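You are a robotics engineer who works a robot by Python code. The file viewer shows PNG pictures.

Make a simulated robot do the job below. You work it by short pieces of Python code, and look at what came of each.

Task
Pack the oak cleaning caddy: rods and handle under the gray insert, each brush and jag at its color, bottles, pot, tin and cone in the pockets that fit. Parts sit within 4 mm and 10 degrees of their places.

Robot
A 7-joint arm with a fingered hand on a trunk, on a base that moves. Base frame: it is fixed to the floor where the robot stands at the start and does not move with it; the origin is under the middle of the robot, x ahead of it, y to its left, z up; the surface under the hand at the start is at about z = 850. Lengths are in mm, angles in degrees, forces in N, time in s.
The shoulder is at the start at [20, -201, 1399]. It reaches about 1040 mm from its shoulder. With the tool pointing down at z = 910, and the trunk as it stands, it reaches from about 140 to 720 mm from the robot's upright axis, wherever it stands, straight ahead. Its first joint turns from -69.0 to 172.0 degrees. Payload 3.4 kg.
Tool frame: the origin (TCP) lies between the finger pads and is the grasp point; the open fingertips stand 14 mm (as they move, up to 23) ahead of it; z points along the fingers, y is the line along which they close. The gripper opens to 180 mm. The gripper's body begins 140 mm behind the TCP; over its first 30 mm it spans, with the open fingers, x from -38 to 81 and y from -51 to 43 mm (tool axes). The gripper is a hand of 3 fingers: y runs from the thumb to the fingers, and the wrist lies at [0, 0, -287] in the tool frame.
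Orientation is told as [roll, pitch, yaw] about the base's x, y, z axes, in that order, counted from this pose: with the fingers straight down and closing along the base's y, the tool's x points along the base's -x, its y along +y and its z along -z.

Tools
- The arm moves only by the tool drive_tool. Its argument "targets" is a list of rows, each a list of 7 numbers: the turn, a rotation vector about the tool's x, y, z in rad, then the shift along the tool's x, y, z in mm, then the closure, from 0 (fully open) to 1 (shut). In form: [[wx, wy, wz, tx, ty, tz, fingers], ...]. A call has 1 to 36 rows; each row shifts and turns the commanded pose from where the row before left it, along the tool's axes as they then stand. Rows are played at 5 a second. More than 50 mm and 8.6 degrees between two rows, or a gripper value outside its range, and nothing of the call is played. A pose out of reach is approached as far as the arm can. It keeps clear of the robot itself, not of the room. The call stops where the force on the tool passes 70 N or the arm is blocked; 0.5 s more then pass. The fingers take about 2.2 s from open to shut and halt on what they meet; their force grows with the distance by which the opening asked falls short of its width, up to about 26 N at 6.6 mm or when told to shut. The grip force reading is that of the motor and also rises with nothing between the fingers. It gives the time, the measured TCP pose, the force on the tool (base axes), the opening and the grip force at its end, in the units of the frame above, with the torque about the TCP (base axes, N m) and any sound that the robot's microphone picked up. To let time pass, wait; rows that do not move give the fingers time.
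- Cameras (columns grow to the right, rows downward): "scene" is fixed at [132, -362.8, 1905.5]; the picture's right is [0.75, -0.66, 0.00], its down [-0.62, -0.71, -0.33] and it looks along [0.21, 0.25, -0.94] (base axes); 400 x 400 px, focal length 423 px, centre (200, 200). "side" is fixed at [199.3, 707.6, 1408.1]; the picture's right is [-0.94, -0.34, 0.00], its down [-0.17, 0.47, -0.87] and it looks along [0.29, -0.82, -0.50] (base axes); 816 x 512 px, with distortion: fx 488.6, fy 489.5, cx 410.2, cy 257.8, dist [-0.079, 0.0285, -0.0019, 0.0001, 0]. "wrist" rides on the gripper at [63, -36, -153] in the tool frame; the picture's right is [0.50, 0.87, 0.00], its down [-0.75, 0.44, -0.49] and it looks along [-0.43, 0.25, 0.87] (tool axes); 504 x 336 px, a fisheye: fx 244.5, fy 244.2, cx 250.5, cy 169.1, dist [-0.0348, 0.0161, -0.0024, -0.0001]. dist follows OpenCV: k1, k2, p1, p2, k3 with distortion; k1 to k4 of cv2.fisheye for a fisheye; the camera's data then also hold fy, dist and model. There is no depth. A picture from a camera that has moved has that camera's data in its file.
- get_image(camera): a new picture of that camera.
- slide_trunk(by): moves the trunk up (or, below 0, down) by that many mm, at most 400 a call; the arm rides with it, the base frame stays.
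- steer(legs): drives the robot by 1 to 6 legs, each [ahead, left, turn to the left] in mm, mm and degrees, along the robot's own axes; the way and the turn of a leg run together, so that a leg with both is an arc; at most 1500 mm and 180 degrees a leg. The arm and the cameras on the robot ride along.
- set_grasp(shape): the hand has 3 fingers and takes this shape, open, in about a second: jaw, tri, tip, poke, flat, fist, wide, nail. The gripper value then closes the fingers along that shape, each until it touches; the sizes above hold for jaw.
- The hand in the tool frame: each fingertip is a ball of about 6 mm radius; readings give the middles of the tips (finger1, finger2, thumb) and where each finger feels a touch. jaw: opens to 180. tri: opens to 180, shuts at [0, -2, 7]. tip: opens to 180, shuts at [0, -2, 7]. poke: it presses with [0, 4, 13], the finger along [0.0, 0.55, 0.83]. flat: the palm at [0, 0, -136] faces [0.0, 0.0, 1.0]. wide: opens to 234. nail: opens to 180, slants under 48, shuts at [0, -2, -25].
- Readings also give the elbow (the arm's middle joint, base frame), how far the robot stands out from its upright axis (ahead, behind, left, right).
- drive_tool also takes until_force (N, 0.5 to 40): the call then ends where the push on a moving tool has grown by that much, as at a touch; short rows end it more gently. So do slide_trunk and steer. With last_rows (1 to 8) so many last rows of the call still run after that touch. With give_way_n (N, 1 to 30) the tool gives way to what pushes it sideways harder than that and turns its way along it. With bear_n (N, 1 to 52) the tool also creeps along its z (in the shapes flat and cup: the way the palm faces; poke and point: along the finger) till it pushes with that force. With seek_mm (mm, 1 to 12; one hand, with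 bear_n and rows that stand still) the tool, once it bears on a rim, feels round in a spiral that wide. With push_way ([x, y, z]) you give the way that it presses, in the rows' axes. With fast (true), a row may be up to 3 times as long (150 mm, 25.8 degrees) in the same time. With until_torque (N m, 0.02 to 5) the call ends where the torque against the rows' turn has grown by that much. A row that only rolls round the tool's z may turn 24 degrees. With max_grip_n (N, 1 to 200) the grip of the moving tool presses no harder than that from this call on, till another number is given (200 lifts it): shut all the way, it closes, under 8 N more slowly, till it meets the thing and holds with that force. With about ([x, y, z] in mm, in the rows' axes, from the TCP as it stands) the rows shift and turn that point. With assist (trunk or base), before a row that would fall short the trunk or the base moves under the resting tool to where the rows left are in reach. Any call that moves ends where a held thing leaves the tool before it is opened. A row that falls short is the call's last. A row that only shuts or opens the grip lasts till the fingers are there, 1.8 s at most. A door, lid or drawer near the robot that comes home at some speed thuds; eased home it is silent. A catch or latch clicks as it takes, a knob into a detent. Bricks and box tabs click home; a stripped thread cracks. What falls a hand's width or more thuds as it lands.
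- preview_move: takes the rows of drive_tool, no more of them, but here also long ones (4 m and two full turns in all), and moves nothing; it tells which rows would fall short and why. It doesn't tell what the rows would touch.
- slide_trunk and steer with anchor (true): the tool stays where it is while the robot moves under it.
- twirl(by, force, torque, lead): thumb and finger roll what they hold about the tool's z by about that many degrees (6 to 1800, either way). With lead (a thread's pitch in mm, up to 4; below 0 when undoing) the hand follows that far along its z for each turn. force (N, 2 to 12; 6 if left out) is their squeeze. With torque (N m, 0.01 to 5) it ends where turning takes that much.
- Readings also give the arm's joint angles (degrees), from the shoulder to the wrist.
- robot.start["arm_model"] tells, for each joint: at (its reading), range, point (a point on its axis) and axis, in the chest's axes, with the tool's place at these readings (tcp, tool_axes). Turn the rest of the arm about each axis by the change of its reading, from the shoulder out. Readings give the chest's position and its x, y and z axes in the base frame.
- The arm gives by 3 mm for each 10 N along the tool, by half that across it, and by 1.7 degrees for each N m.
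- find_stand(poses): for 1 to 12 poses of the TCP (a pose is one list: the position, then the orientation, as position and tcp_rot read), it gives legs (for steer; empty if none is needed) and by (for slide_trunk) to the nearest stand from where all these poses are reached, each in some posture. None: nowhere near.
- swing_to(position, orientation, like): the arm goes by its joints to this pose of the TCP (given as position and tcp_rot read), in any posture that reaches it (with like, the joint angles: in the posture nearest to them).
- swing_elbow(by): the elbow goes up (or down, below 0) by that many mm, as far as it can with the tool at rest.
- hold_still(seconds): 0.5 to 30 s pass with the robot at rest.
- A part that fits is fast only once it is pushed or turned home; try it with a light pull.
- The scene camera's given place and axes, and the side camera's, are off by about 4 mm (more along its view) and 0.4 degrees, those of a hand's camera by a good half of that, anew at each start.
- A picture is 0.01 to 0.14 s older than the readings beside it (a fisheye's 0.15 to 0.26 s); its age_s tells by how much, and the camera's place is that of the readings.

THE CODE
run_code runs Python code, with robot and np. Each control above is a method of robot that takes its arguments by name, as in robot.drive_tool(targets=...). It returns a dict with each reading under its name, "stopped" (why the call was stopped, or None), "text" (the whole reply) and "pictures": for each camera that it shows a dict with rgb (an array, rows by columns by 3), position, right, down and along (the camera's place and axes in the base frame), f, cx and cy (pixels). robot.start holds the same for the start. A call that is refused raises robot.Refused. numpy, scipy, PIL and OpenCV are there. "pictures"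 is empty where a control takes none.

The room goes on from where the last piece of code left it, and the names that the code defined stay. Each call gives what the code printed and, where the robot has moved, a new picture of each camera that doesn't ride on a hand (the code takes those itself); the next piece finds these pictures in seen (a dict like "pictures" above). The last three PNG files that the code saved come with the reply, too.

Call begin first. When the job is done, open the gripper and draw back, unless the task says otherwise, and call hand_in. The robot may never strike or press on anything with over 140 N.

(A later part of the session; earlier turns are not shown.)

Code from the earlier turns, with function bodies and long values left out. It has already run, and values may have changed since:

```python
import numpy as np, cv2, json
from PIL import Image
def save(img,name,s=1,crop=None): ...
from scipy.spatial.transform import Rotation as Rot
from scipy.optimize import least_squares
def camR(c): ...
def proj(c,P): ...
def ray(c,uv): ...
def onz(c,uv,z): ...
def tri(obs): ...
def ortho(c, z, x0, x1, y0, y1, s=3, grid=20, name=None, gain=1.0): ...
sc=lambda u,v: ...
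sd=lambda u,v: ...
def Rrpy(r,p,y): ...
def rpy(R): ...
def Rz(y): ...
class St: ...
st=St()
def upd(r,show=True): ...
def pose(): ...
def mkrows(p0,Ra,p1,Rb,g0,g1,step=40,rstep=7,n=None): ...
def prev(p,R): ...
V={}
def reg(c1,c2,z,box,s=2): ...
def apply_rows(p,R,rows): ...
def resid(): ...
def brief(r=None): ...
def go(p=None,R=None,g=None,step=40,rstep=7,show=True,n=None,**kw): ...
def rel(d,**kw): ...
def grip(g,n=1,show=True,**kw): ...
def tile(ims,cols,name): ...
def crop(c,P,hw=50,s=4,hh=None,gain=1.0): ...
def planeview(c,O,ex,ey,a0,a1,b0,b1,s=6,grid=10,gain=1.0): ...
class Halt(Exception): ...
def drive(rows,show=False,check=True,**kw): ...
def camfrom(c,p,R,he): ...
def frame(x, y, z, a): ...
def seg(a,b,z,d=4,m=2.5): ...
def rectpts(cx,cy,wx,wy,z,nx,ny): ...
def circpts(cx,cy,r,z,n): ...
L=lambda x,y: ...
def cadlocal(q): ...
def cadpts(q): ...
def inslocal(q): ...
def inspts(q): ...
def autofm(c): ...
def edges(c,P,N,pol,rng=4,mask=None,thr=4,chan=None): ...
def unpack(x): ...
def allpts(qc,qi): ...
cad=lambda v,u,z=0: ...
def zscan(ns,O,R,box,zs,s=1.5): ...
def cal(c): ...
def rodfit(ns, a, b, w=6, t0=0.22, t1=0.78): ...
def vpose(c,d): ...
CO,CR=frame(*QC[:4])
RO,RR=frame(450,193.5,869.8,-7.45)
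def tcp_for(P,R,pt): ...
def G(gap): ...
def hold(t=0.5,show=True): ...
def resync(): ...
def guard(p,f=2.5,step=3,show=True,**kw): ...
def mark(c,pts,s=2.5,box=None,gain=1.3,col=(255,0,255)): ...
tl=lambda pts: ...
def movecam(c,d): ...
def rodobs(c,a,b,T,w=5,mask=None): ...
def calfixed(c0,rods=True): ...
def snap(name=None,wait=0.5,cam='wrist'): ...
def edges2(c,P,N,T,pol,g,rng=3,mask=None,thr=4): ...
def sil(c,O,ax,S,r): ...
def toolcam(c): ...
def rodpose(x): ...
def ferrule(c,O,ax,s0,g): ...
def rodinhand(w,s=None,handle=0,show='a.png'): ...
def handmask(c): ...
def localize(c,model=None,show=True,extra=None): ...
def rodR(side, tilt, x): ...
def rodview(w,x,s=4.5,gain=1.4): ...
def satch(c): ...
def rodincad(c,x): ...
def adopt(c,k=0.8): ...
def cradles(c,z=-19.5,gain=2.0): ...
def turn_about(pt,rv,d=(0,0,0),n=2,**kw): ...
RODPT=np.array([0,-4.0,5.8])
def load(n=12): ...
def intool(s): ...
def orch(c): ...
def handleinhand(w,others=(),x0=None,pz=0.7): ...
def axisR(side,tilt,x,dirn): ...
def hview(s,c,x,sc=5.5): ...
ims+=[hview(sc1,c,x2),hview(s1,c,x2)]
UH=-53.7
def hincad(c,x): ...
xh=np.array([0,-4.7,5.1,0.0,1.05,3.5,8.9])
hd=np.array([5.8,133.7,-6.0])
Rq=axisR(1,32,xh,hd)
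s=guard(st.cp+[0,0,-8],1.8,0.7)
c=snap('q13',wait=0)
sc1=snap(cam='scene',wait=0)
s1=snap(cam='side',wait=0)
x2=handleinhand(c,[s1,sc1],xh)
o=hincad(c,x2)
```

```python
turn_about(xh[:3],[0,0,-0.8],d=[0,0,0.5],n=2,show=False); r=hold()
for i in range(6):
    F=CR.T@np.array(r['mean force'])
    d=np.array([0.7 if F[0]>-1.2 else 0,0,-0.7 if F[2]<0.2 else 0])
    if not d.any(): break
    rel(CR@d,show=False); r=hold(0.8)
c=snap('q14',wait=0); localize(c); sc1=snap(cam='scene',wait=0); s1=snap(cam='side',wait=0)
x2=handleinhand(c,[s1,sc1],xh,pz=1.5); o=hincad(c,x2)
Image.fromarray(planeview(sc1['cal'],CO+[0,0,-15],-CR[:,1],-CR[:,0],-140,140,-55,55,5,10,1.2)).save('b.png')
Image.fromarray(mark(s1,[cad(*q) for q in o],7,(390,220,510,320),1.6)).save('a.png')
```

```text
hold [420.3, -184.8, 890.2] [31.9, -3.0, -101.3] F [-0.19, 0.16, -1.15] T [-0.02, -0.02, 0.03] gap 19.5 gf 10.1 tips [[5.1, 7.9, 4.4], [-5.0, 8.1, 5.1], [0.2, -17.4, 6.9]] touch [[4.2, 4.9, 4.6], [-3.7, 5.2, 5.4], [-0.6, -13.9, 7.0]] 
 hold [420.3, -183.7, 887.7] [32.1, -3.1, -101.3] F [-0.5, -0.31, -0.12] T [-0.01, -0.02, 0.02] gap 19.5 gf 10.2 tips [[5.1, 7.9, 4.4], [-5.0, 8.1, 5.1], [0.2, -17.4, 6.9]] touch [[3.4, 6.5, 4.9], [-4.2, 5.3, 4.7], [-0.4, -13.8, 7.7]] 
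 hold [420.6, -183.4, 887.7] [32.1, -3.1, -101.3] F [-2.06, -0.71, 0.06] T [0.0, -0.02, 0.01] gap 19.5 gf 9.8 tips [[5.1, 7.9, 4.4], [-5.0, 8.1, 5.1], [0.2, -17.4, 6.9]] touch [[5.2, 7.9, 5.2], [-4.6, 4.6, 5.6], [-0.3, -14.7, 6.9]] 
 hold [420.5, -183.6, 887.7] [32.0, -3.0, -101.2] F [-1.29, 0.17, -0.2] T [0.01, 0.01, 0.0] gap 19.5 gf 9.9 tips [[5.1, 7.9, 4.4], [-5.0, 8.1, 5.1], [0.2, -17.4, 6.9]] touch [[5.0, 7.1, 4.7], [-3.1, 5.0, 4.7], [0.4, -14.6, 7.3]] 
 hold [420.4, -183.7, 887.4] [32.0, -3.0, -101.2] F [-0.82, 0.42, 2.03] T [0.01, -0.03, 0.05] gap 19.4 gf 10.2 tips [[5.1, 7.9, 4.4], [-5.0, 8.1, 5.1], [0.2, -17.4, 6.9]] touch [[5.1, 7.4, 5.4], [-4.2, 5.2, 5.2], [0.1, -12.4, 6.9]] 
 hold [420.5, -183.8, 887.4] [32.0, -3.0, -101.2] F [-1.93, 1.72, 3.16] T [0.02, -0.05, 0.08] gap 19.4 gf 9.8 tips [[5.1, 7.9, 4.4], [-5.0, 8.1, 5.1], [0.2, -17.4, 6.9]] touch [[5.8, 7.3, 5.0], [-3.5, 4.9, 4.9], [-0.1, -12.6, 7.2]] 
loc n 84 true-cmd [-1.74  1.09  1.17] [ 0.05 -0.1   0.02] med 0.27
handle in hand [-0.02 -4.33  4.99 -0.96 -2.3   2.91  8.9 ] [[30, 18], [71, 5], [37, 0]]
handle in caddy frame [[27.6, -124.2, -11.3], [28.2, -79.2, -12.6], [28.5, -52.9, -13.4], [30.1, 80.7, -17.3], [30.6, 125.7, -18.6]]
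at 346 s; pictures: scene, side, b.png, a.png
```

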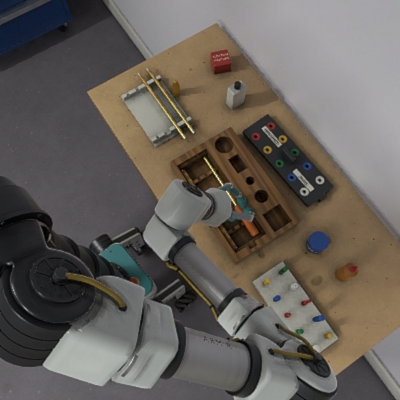

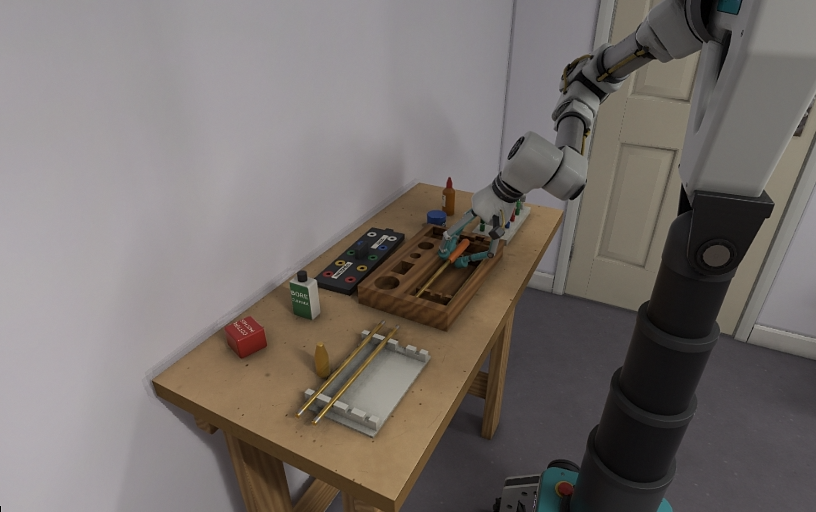

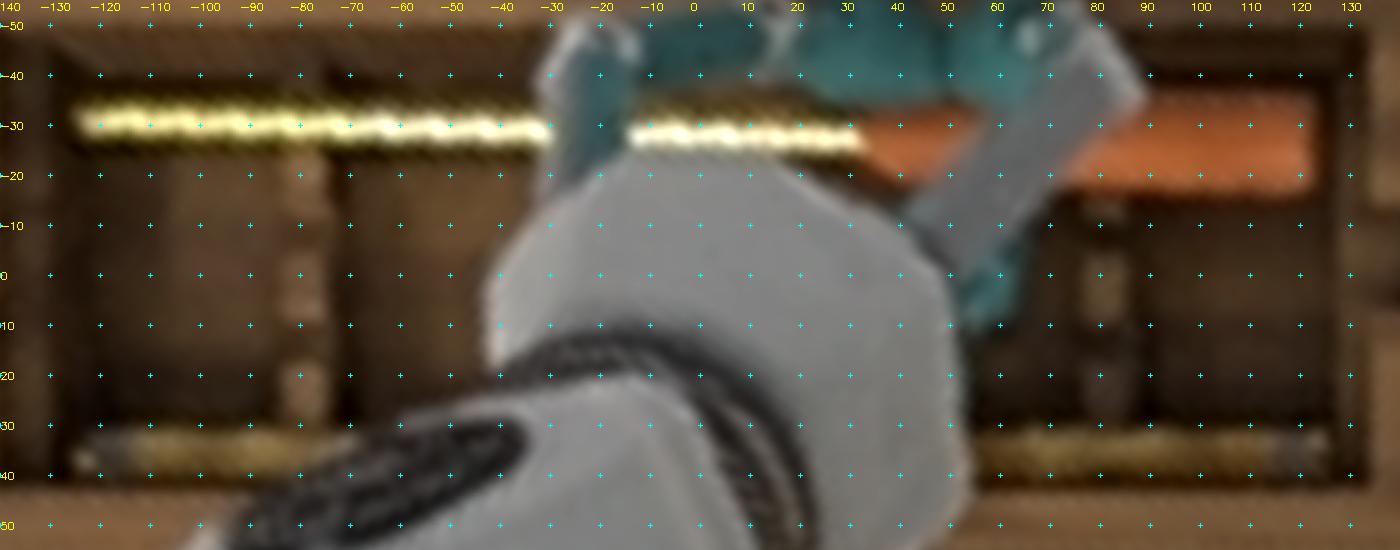

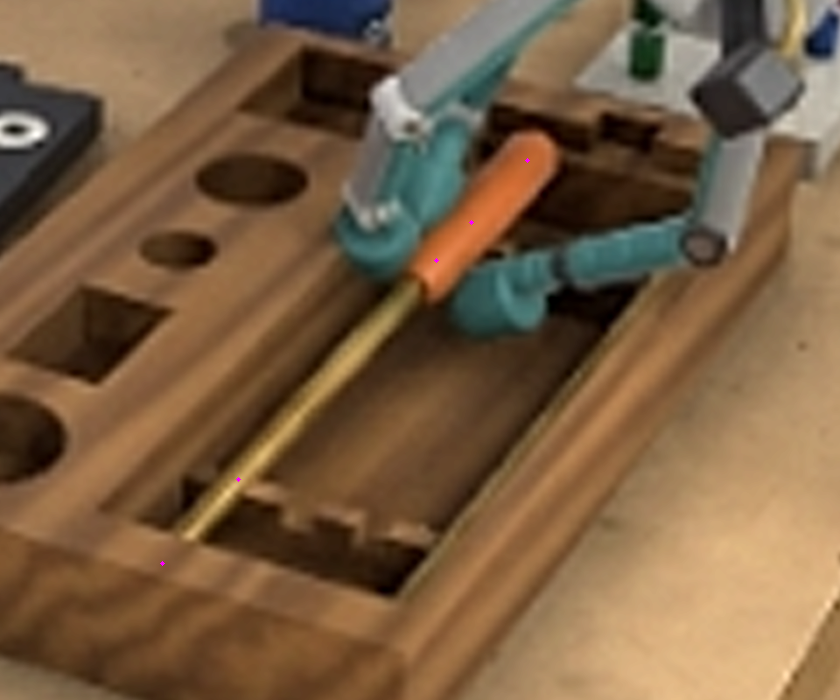

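```python
rel(CR@np.array([-1.2,0,1.2]),show=False)
drive(mkrows(st.cp,st.cR,st.cp+CR@np.array([-3.0,0,2.5]),st.cR,G(30),G(30),n=1),show=True); hold()
drive(mkrows(st.cp,st.cR,st.cp+CR@np.array([-3.0,0,7]),st.cR,G(30),G(38),n=3),show=True); hold()
rel(CR@np.array([-3,0,40]),step=8)
go(cad(0,0,70),-98.4,g=G(80),rstep=5)
c=snap('q15'); localize(c)
im=planeview(c['cal'],CO+[0,0,-21],-CR[:,1],-CR[:,0],-145,145,-55,55,5,10,1.8)
s1=snap(cam='side',wait=0)
Image.fromarray(im).save('b.png')
Image.fromarray(mark(s1,[cad(33,u,-21) for u in(-125,-80,-35,0,80)],7,(390,220,510,320),1.6)).save('a.png')
```

```text
t 346.8 p [418.2, -184.0, 889.6] rot [32.0, -3.1, -101.2] res [-0.4  1.5 -0.7  0.1  0.  -0.1] F [-0.2, 0.0, 0.1] gap 23.5 gf 0.1  
 hold [418.2, -183.9, 889.9] [32.0, -3.1, -101.2] F [-0.4, -0.17, 0.36] T [0.02, -0.01, 0.0] gap 28.4 gf 0.1 tips [[14.8, 9.6, 6.9], [-14.9, 10.4, 6.6], [0.1, -21.1, 6.7]] touch [[22.1, 18.6, 7.5], None, None] 
t 348.6 p [414.7, -183.1, 897.4] rot [31.8, -3.0, -101.0] res [-1.   2.   0.1  0.2  0.2  0.1] F [-0.4, -0.3, -0.2] gap 39.8 gf 0.0  {'touch': [[24.0, 18.6, 13.9], None, None]}
 hold [414.7, -183.1, 897.5] [32.0, -2.9, -101.2] F [-0.3, 0.26, -0.26] T [0.01, -0.03, 0.0] gap 37.4 gf 0.0 tips [[22.3, 13.7, 7.0], [-21.7, 13.5, 6.7], [0.0, -26.5, 6.6]] touch [[21.5, 18.2, 13.5], None, None] 
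t 350.7 p [412.0, -184.2, 937.0] rot [32.0, -2.9, -101.2] res [-0.7  0.4 -0.3  0.3  0.  -0.1] F [0.4, 0.3, -0.6] gap 38.0 gf 0.0  
t 352.7 p [398.2, -128.7, 964.3] rot [-0.2, 0.1, -98.6] res [-1.4  0.  -0.3  0.1  0.2 -0.2] F [0.8, -0.6, 0.1] gap 80.1 gf 0.1  
loc n 114 true-cmd [-1.01 -0.7  -0.27] [ 0.12  0.12 -0.24] med 0.34
at 353 s; pictures: scene, side, b.png, a.png
```

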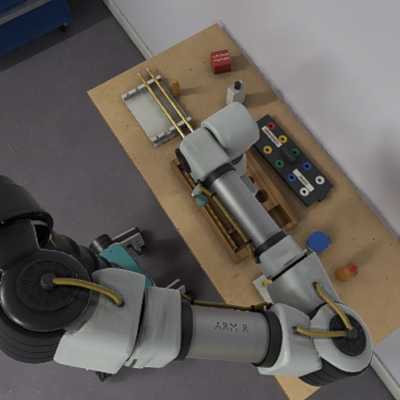

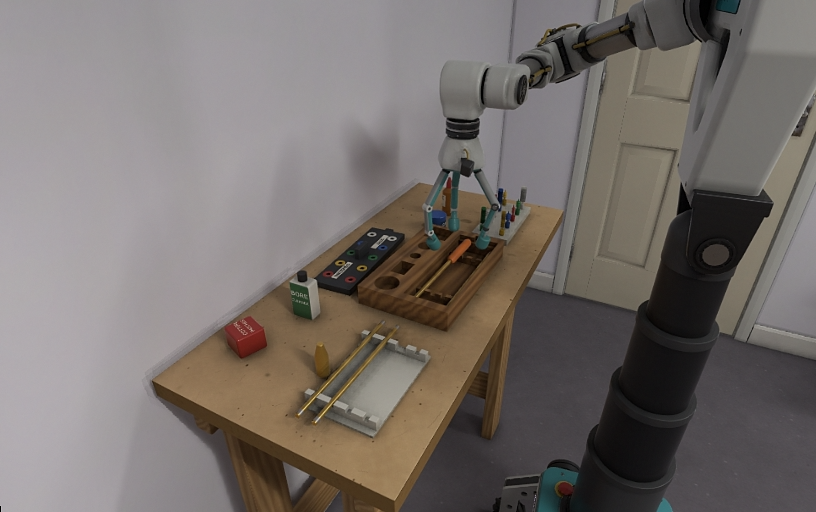

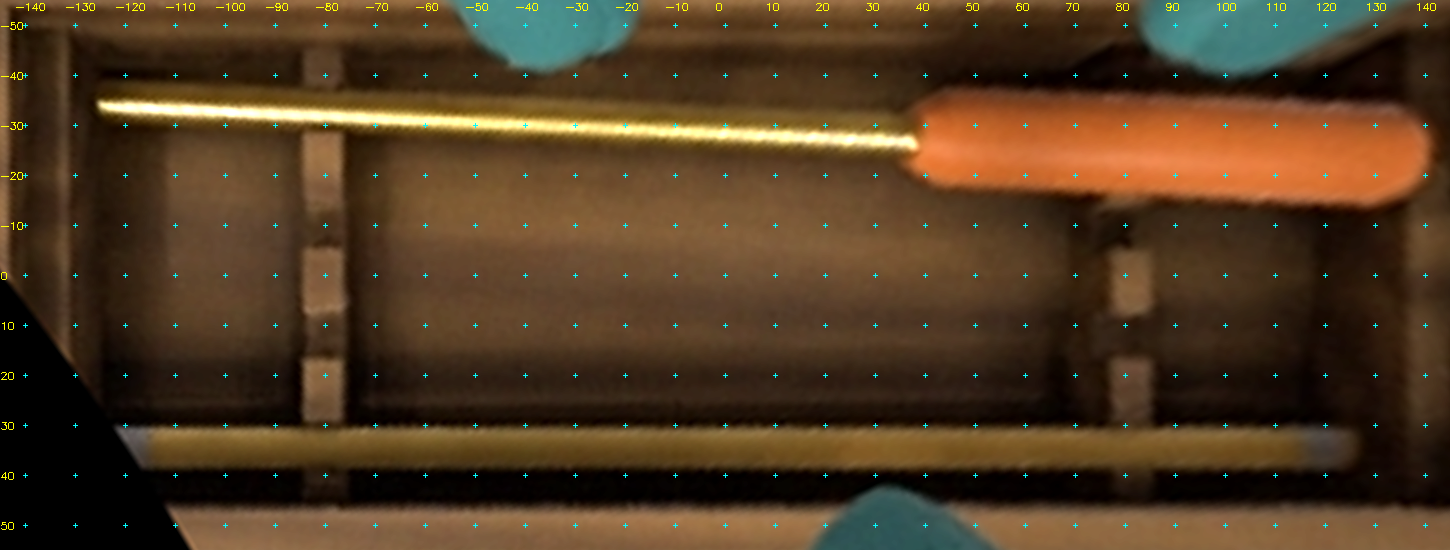

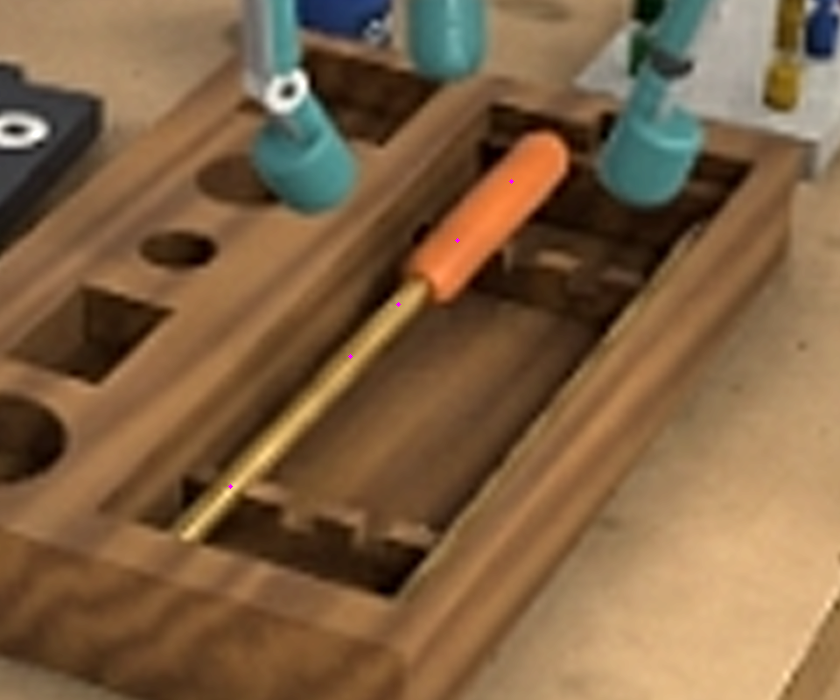

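```python
go(cad(0,-170,70),-98.4,g=G(100))
c=snap('q16'); localize(c); print(CR.T@(c['cal']['position']-CO))
Image.fromarray(planeview(c['cal'],CO+[0,0,-11],-CR[:,1],-CR[:,0],20,150,-55,55,8,5,1.8)).save('a.png')
```

```text
t 354.7 p [373.4, -294.7, 965.5] rot [-0.3, 0.2, -98.6] res [-1.3  2.2  0.9  0.2  0.3 -0.2] F [-0.9, -0.2, 0.5] gap 99.9 gf 0.2  
loc n 63 true-cmd [-2.34  0.85  0.8 ] [ 0.08  0.13 -0.23] med 0.28
[ -38.83155297 -105.1757023   227.43245469]
at 355 s; pictures: scene, side, a.png
```

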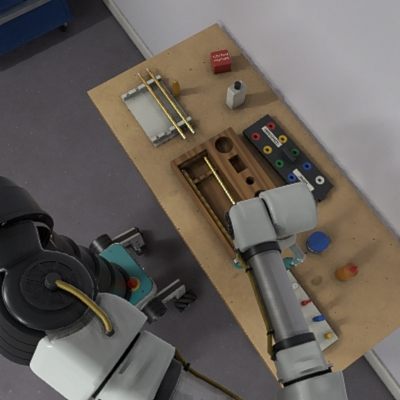

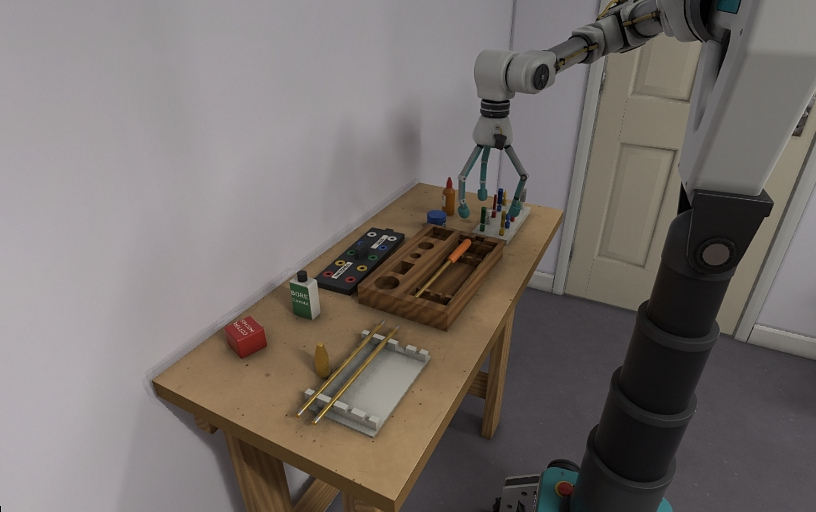

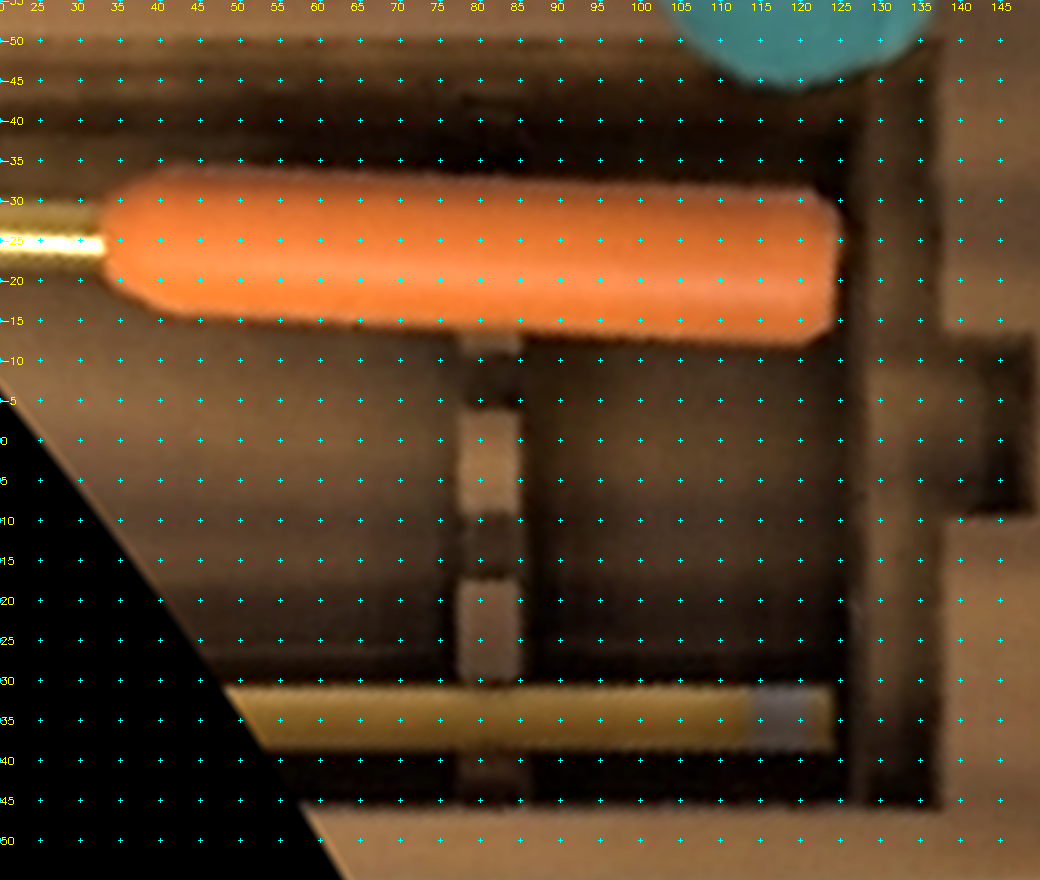

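```python
adopt(V['q16'],0.5)
xz=np.array([0,0,0,0,0]); Rq=axisR(1,25,xz,[0,1,0]); FT=np.array([0,4.4,7.2])
go(tcp_for(cad(0,-55,50),Rq,FT),Rq,g=G(4),rstep=5); grip(G(4),2,show=False,max_grip_n=6); hold()
go(tcp_for(cad(2,-55,8),Rq,FT),Rq,step=10)
c=snap('q17'); localize(c); adopt(c,0.7)
s=guard(tcp_for(cad(2,-55,-11.5),Rq,FT),2.0,3)
if not s:
    s=guard(tcp_for(cad(20,-55,-11.5),Rq,FT),3.0,1.0); hold()
    s1=snap(cam='side',wait=0)
    Image.fromarray(mark(s1,[cad(33,u,-21) for u in(-125,-80,-35,0,80)],7,(390,220,510,320),1.6)).save('a.png')
    c=snap('q18',wait=0); localize(c); print(CR.T@(c['lp']+c['lR']@FT-CO))
    Image.fromarray(mark(c,[cad(33,u,-21) for u in(-125,-80,-35,0,40)],2.5,gain=1.6)).save('b.png')
```

```text
t 358.5 p [385.4, -183.0, 948.8] rot [25.0, 0.2, -98.4] res [ 0.8 -0.9 -0.5  0.2 -0.   0. ] F [0.2, 0.4, 0.5] gap 6.3 gf 2.8  
 hold [384.5, -182.3, 949.0] [25.1, 0.2, -98.4] F [-0.4, 0.12, -0.01] T [-0.02, 0.02, 0.03] gap 5.0 gf 0.0 tips [[6.8, 3.8, 7.1], [-6.8, 4.6, 7.4], [-0.3, -8.7, 7.2]] touch None 
t 361.1 p [387.5, -182.4, 906.3] rot [24.9, 0.1, -98.4] res [ 1.   0.  -1.   0.1  0.1  0. ] F [0.1, 0.5, 0.5] gap 5.0 gf 0.1  
loc n 108 true-cmd [ 0.05 -0.38 -0.61] [ 0.03 -0.1   0.03] med 0.27
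 guard free cp [ 386.5 -182.4  887.8] left 0.0 F [-0.3, 0.7, 0.9] touch [None, None, [0.6, -34.7, -22.2]]
 guard free cp [ 404.3 -185.   887.8] left 0.0 F [-0.1, 0.3, 0.5] touch None
 hold [404.7, -185.4, 887.0] [25.0, 0.2, -98.3] F [0.18, 0.14, 0.12] T [-0.05, -0.01, 0.01] gap 3.9 gf 0.1 tips [[6.8, 3.8, 7.1], [-6.8, 4.6, 7.4], [-0.5, -8.2, 7.4]] touch None 
loc n 94 true-cmd [ 0.03 -0.87 -0.93] [ 0.04 -0.09  0.01] med 0.25
[ 20.16813059 -55.85096951 -12.41803004]
at 368 s; pictures: scene, side, a.png, b.png
```

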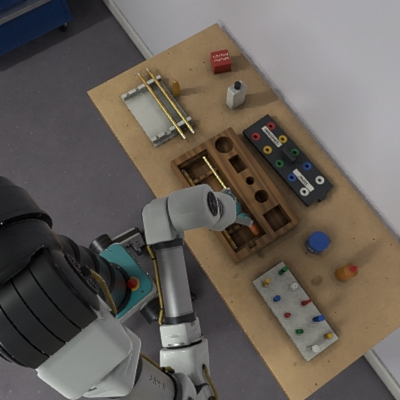

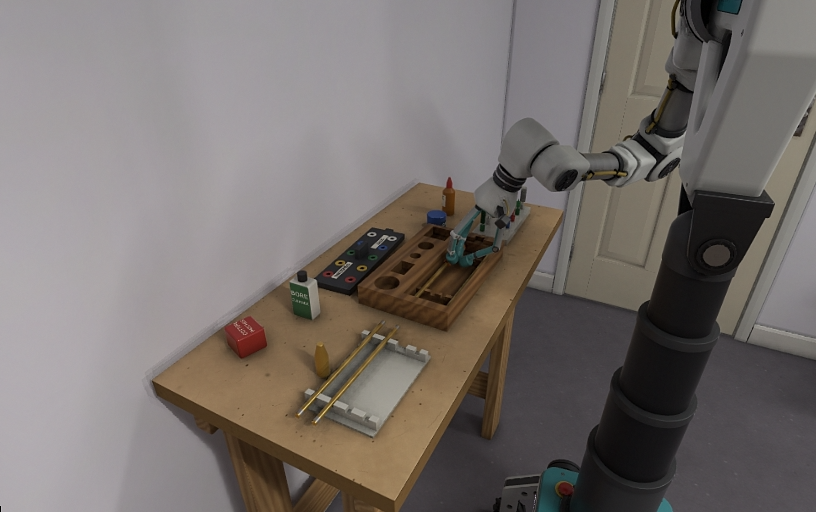

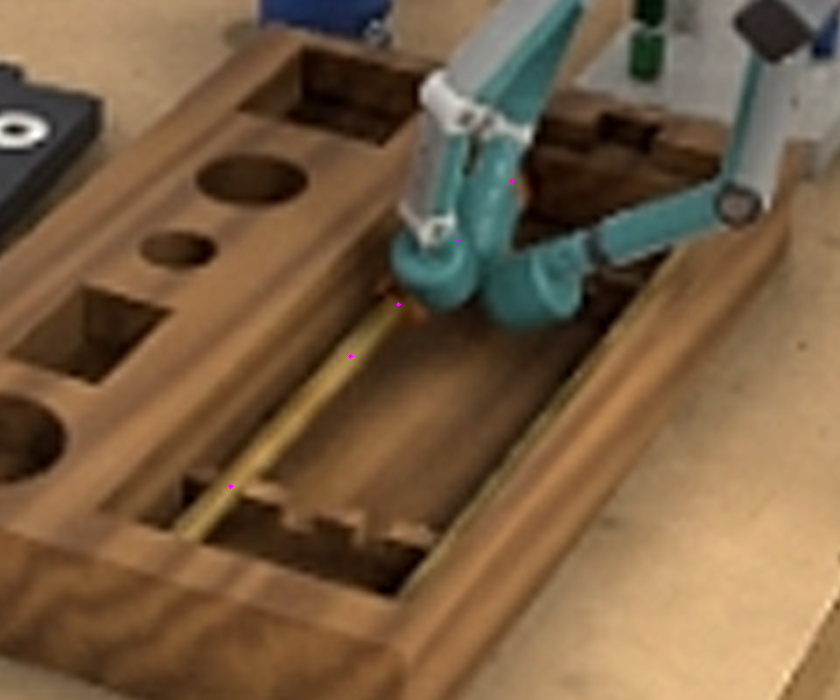

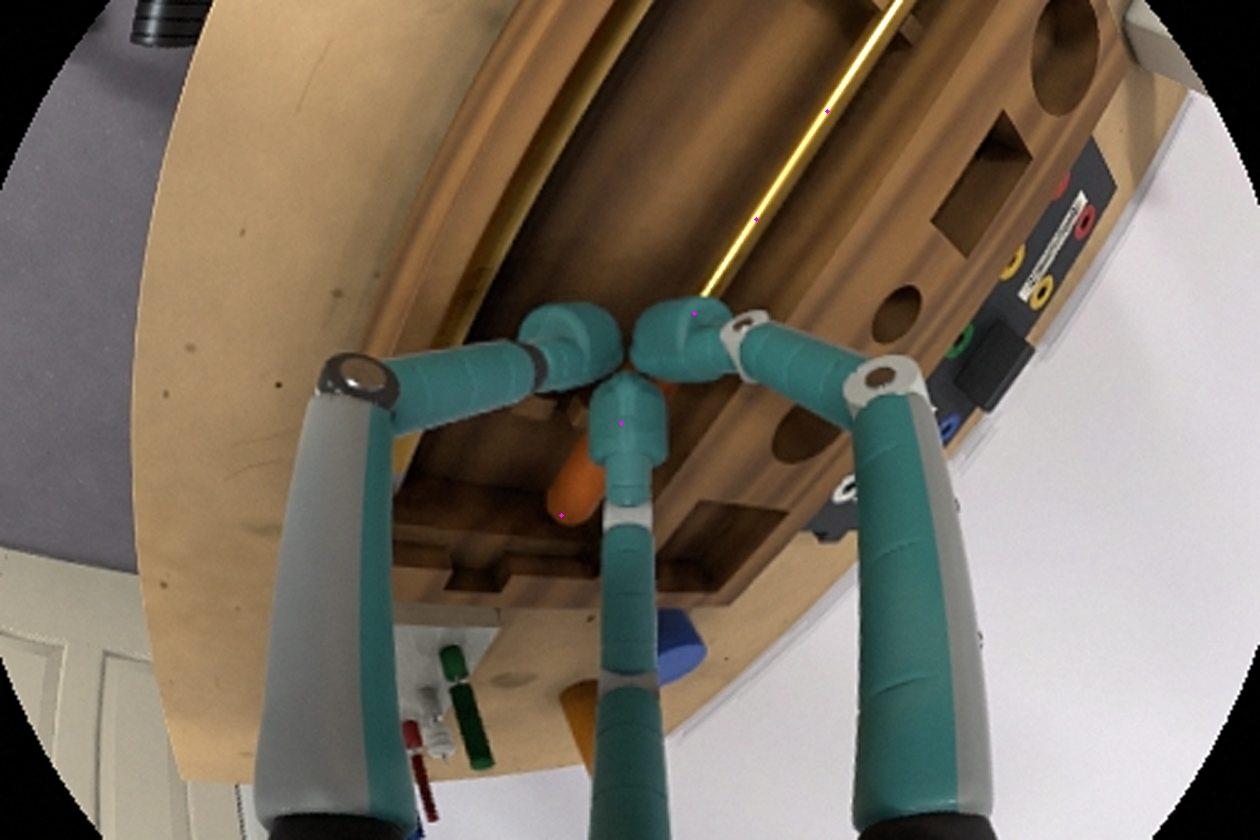

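```python
print(st.r['joint angles'],st.r['elbow'])
rel(CR@np.array([-3,0,50]),step=10)
go(cad(20,0,80),-98.4,g=G(100),rstep=5); print(st.r['joint angles'],st.r['elbow'])
def elbow(by):
    r=upd(robot.swing_elbow(by=by),False); brief(r); print(r['joint angles'],r['elbow'])
if st.r['elbow'][2]<1300: elbow(1330-st.r['elbow'][2])
c=snap('q19'); localize(c)
im=planeview(c['cal'],CO+[0,0,-21],-CR[:,1],-CR[:,0],-145,145,-55,55,5,10,1.8)
s1=snap(cam='side',wait=0)
Image.fromarray(im).save('b.png')
Image.fromarray(mark(s1,[cad(33,u,-21) for u in(-125,-80,-35,0,80)],7,(390,220,510,320),1.6)).save('a.png')
```

```text
[-0.4, 39.2, -46.8, 132.9, 2.7, -90.6, 65.2] [36.6, -425.8, 1085.1]
t 369.7 p [401.1, -185.5, 938.6] rot [25.0, 0.2, -98.3] res [-0.3 -0.9  0.8  0.2 -0.   0.1] F [0.1, -0.8, 0.1] gap 3.9 gf 0.0  
t 371.4 p [419.2, -131.8, 974.8] rot [-0.2, 0.2, -98.5] res [-0.1 -0.1  0.2  0.2  0.2 -0.1] F [0.5, 0.6, 1.0] gap 89.3 gf 0.0  
[31.8, 34.6, -48.6, 129.6, 52.4, -115.8, 77.0] [213.1, -398.1, 1129.2]
t 373.4 p [420.9, -131.3, 974.9] rot [0.0, 0.0, -98.6] res [ 1.6  0.4  0.3 -0.   0.  -0.2] F [0.1, 0.6, -0.2] gap 100.4 gf 0.0  
[76.7, 48.1, -99.7, 131.1, 70.1, -81.6, 93.7] [291.7, -464.4, 1329.4]
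loc n 111 true-cmd [0.82 0.33 1.04] [ 0.01  0.03 -0.04] med 0.21
at 374 s; pictures: scene, side, b.png, a.png
```

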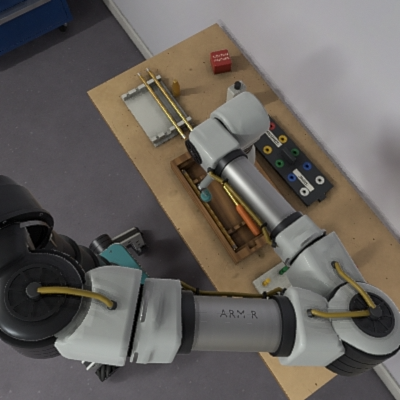

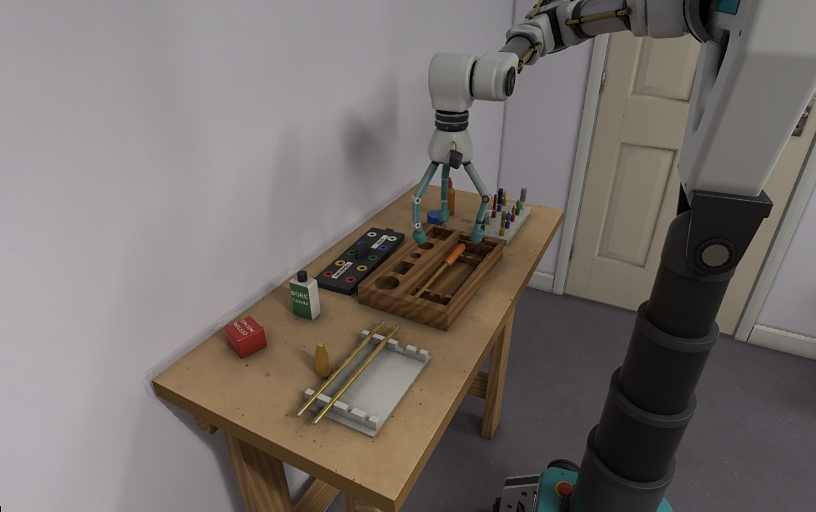

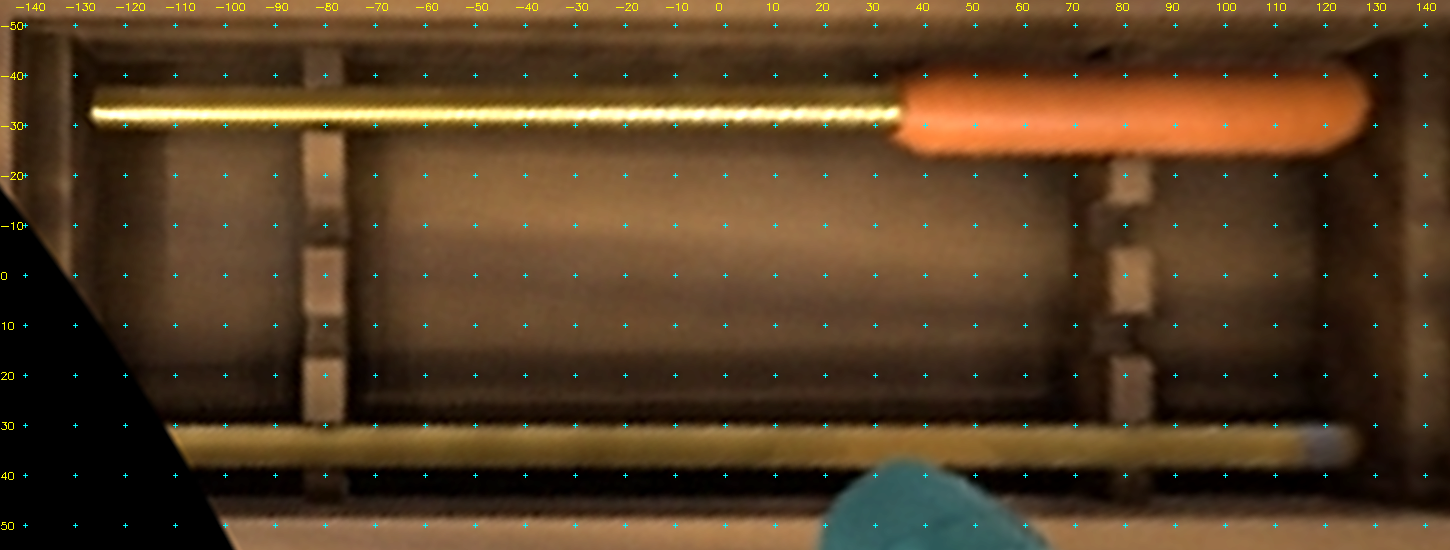

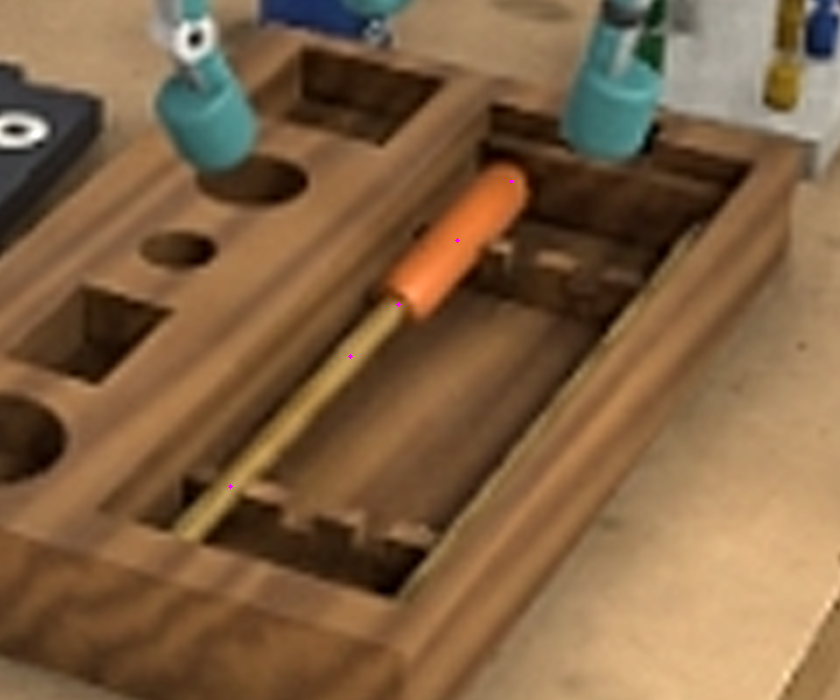

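```python
adopt(V['q19'],0.6)
def pickrod(v,tilt=0):
    t=np.radians(tilt); tz=np.sin(t)*RR[:,0]-np.cos(t)*np.array([0,0,1.]); tx=RR[:,1]; Rp=np.stack([tx,np.cross(tz,tx),tz],1)
    T=tcp_for(RO+RR@[v,0,0],Rp,RODPT)
    go(T+[0,0,110],Rp,g=G(26),rstep=5,show=False); go(T+[0,0,25],show=False); c=snap('pp')
    im=mark(c,[RO+RR@[v,u,0] for u in (-119,-60,0,60,119)],2.5,(130,0,400,280))
    if guard(T,2.0,3): Image.fromarray(im).save('a.png'); raise Halt('touch')
    grip(1.0,1,max_grip_n=14,show=False); hold(1.0); hold(1.0)
    rel((0,0,12),step=2,show=False); hold(); rel((0,0,30),step=8,show=False)
    c=snap('h'); s1=snap(cam='side',wait=0); hold()
    x=rodinhand(c,s1,show=None)
    tile([im,mark(s1,[st.cp+st.cR@(rodpose(x)[0]+rodpose(x)[1]*u) for u in(-125,125)],4,(280,270,450,445))],2,'a.png')
    Image.fromarray(rodview(c,x,6)).save('b.png')
    return x
xr=pickrod(15)
```

```text
guard free cp [468.8 191.  875.6] left 0.0 F [0.1, -0.3, 0.2] touch None
 hold [468.6, 191.3, 876.0] [-0.3, 0.2, -97.4] F [-0.02, -0.01, 0.09] T [0.01, 0.01, 0.0] gap 0.9 gf 14.2 tips [[2.4, 1.5, 7.2], [-3.3, 0.7, 6.8], [-0.1, -6.7, 6.0]] touch None 
 hold [468.6, 191.2, 876.0] [-0.3, 0.2, -97.4] F [0.14, 0.03, 0.18] T [-0.02, -0.02, -0.03] gap 1.0 gf 14.2 tips [[2.4, 1.5, 7.2], [-3.3, 0.7, 6.8], [0.0, -5.3, 6.1]] touch None 
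 hold [468.9, 191.7, 887.5] [-0.3, 0.2, -97.4] F [-0.13, -0.18, -1.13] T [0.01, -0.01, 0.01] gap 1.0 gf 14.0 tips [[2.4, 1.5, 7.2], [-3.3, 0.7, 6.8], [0.0, -5.3, 6.1]] touch None 
 hold [469.2, 190.1, 917.3] [-0.3, 0.2, -97.4] F [-0.27, -0.18, -1.04] T [-0.03, 0.02, -0.01] gap 1.0 gf 13.6 tips [[2.4, 1.5, 7.2], [-3.3, 0.7, 6.8], [0.0, -5.3, 6.1]] touch None 
rod in hand [-0.01 -2.26  5.26  0.93  2.03  3.23] [np.int64(67), np.int64(45)]
ferrules [(np.float64(-131.0), np.float64(-123.0)), (np.float64(120.5), np.float64(130.75)), (np.float64(-131.0), np.float64(-120.5)), (np.float64(107.0), np.float64(112.25))]
at 388 s; pictures: scene, side, a.png, b.png
```

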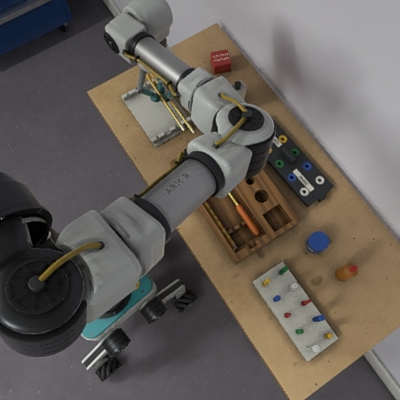

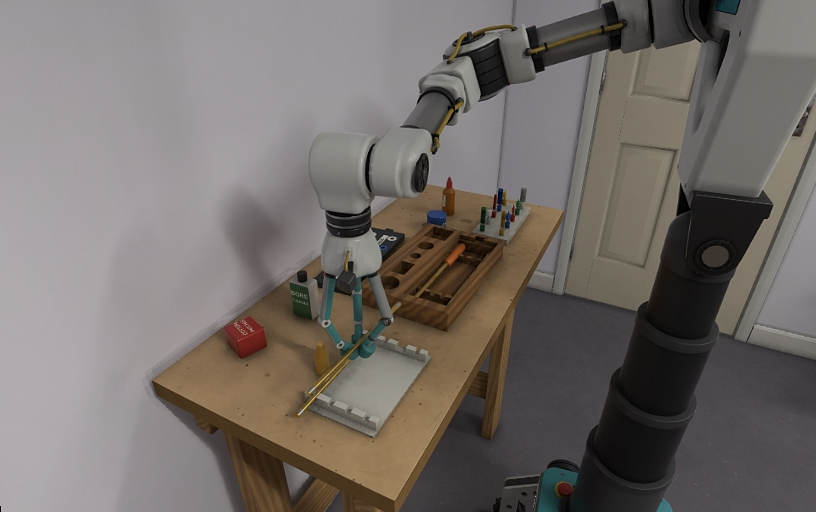

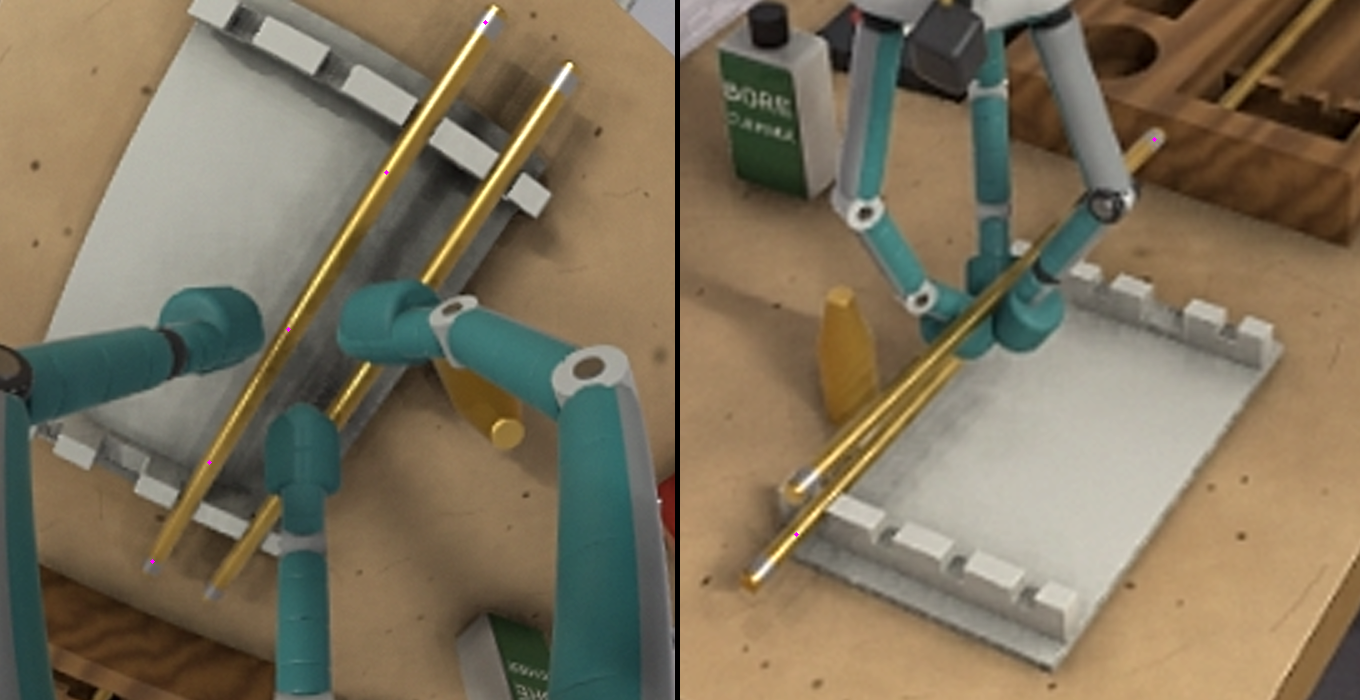

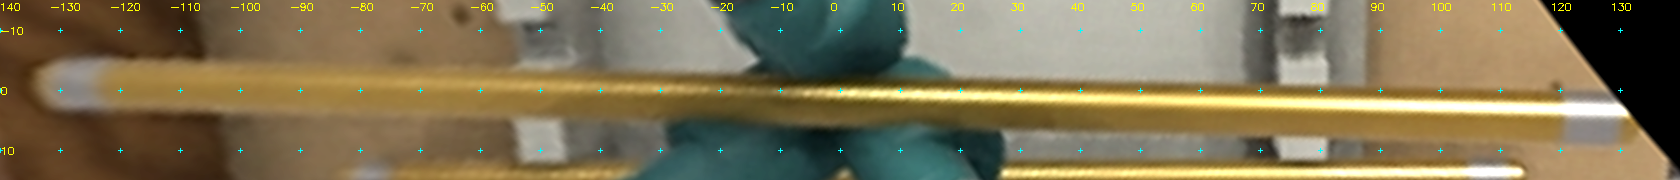

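```python
def rodinhand(w,s=None,x0=None,zs=0.7,show=None,handle=0):
    cw=toolcam(w); x=np.array([0,-3.6,5.3,0,0,3.5]) if x0 is None else np.array(x0,float); xp=x.copy()
    cams=[(cw,satch(w),autofm(w),1.0)]
    for q in ([] if s is None else s if isinstance(s,list) else [s]): cams.append((intool(q),satch(q),autofm(q),0.5))
    S=np.r_[np.linspace(-110,-45,24),np.linspace(25,108,24)]
    for rng in(5,3,2,2):
        O,ax=rodpose(x); ob=[edges2(c,*sil(c,O,ax,S,x[5]),-1,g,rng*(1 if wt==1 else .5),m,2.5) for c,g,m,wt in cams]
        def f(x):
            O,ax=rodpose(x); out=[[x[0],(x[1]-xp[1])/1.5,(x[2]-xp[2])/zs,x[3]/3,(x[4]-xp[4])/1.0,(x[5]-3.5)/.3]]
            for (c,g,m,wt),(ok,e,n) in zip(cams,ob):
                r=((proj(c,sil(c,O,ax,S,x[5])[0])-e)*n).sum(1)[ok]/.5; out.append(wt*np.sign(r)*np.sqrt(np.log1p(r*r)))
            return np.concatenate(out)
        x=least_squares(f,x).x
    O,ax=rodpose(x); fr=[ferrule(cw,O,ax,s0,cams[0][1]) for s0 in(-119,119)]
    print('rod in hand',x.round(2),[int(o[0].sum()) for o in ob],'ferrule inner edges',float(fr[0][1]),float(fr[1][0]))
    return x
c=snap(); s1=snap(cam='side',wait=0)
x=rodinhand(c,s1,[0,-3,-3,2,0,3.5],3)
O,ax=rodpose(x)
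Image.fromarray(mark(s1,[st.cp+st.cR@(O+ax*u) for u in(-125,-60,60,125)],5,(280,270,450,445))).save('a.png')
Image.fromarray(rodview(c,x,6)).save('b.png')
```

```text
rod in hand [-0.02 -1.74 -1.54  1.89 -0.1   3.4 ] [94, 27] ferrule inner edges -120.0 117.0
at 389 s; pictures: scene, side, a.png, b.png
```

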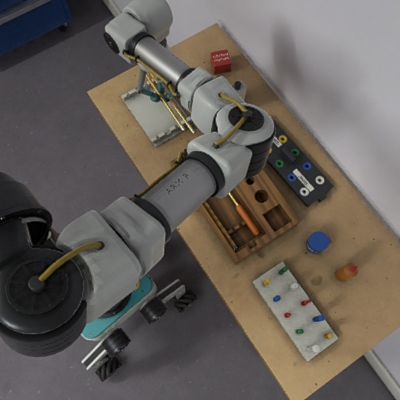

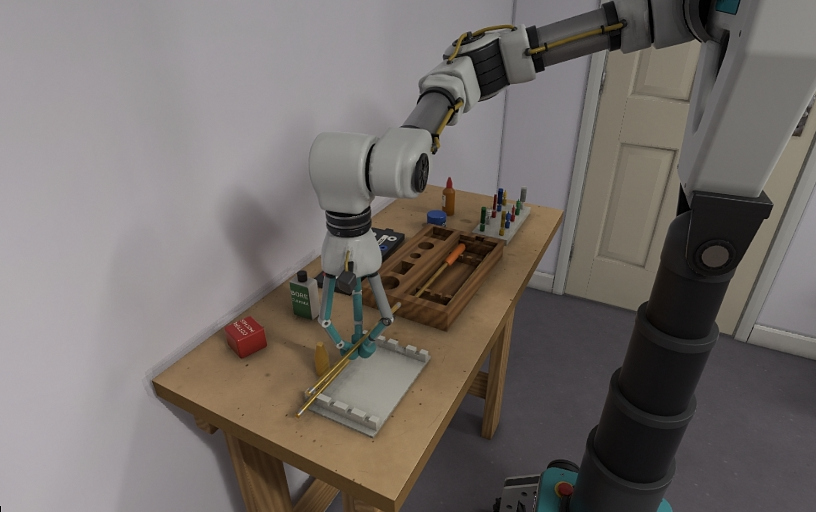

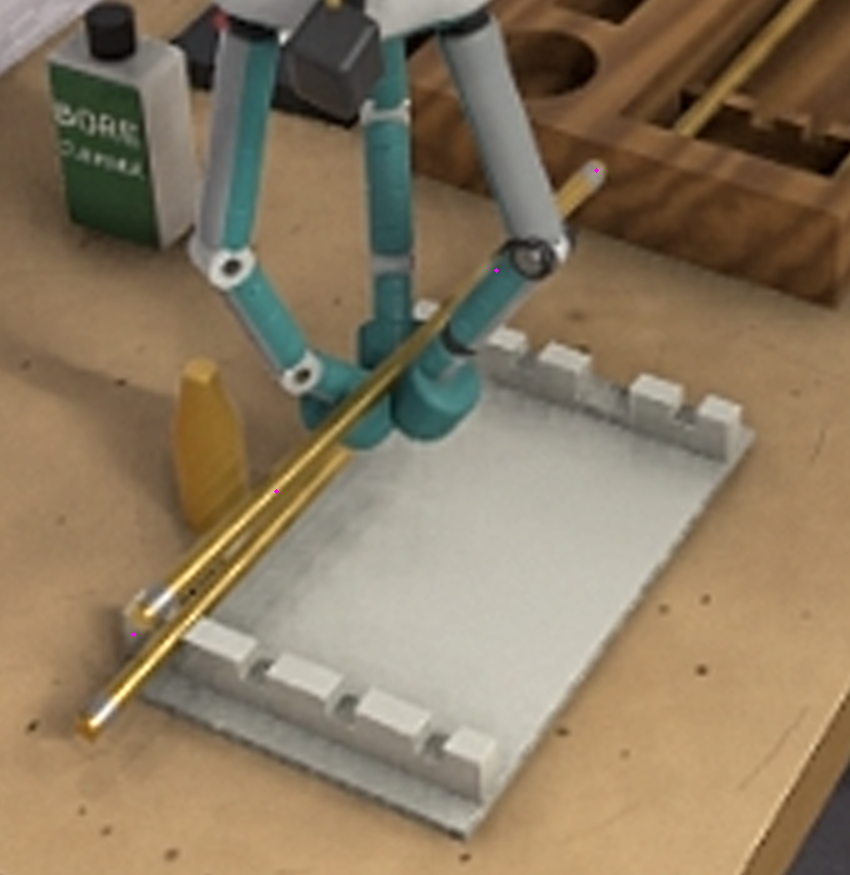

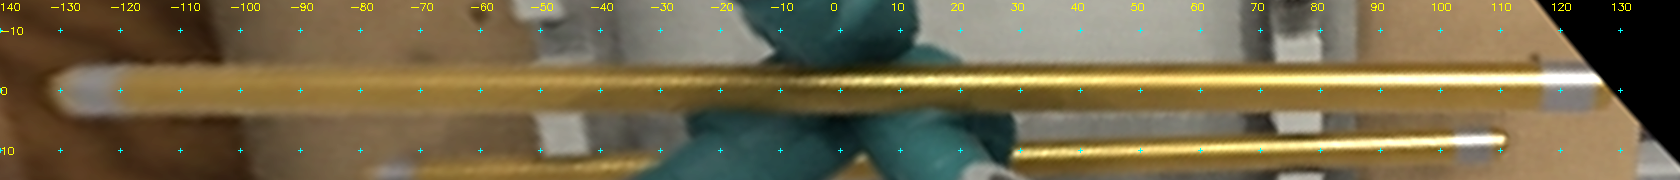

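```python
x=np.array([0,-2.3,-4,1.7,-0.7,3.5]); O,ax=rodpose(x)
Rp=Rz(-97.45); Rq=Rp@Rot.from_rotvec(np.cross(ax,[1,0,0])).as_matrix()
go(tcp_for(RO+RR@[15,0,15],Rq,O),Rq,step=5,rstep=.5,show=False)
guard(tcp_for(RO+RR@[15,0,1],Rq,O),1.8,1.5); hold()
c=snap(wait=0); im=mark(c,[RO+RR@[15,u,0] for u in (-119,-80,0,80,119)],2.5,(130,0,400,280))
drive([[0,0,0,0,0,0,G(g)] for g in (8,12,16,20,26,26)],show=True); hold()
rel((0,0,30),step=5,show=False)
c=snap(); tile([im,mark(c,[RO+RR@[15,u,0] for u in (-119,-80,0,80,119)],2.5,(130,0,400,280))],2,'a.png')
print([ferrule(c['cal'],RO+RR@[15,0,0],RR[:,1],s0,satch(c)) for s0 in(-119,119)])
print([ferrule(c['cal'],RO+RR@[45,0,0],RR[:,1],s0,satch(c)) for s0 in(-119,119)])
```

```text
guard STOP cp [467.2 191.3 870.2] left 3.4 F [-0.1, -0.6, 0.6] touch None
 hold [467.6, 189.7, 870.2] [0.1, -0.7, -95.9] F [-0.15, -0.41, -0.2] T [-0.01, 0.01, 0.02] gap 1.1 gf 13.8 tips [[2.4, 1.5, 7.2], [-3.3, 0.7, 6.8], [0.0, -5.3, 6.1]] touch None 
t 396.4 p [467.7, 189.7, 870.4] rot [0.1, -0.7, -95.9] res [ 0.5 -1.6  0.2 -0.  -0.1 -0.1] F [0.05, 0.02, 0.01] gap 26.4 gf 0.0  
 hold [467.7, 189.7, 870.4] [0.1, -0.7, -95.9] F [0.09, 0.13, -0.24] T [0.01, 0.02, 0.01] gap 26.4 gf 0.0 tips [[17.1, 10.1, 7.3], [-16.4, 9.9, 7.3], [0.0, -19.7, 6.7]] touch None 
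[(np.float64(-130.25), np.float64(-119.75)), (np.float64(115.25), np.float64(124.0))]
[(np.float64(-129.25), np.float64(-118.75)), (np.float64(116.0), np.float64(124.75))]
at 399 s; pictures: scene, side, a.png
```

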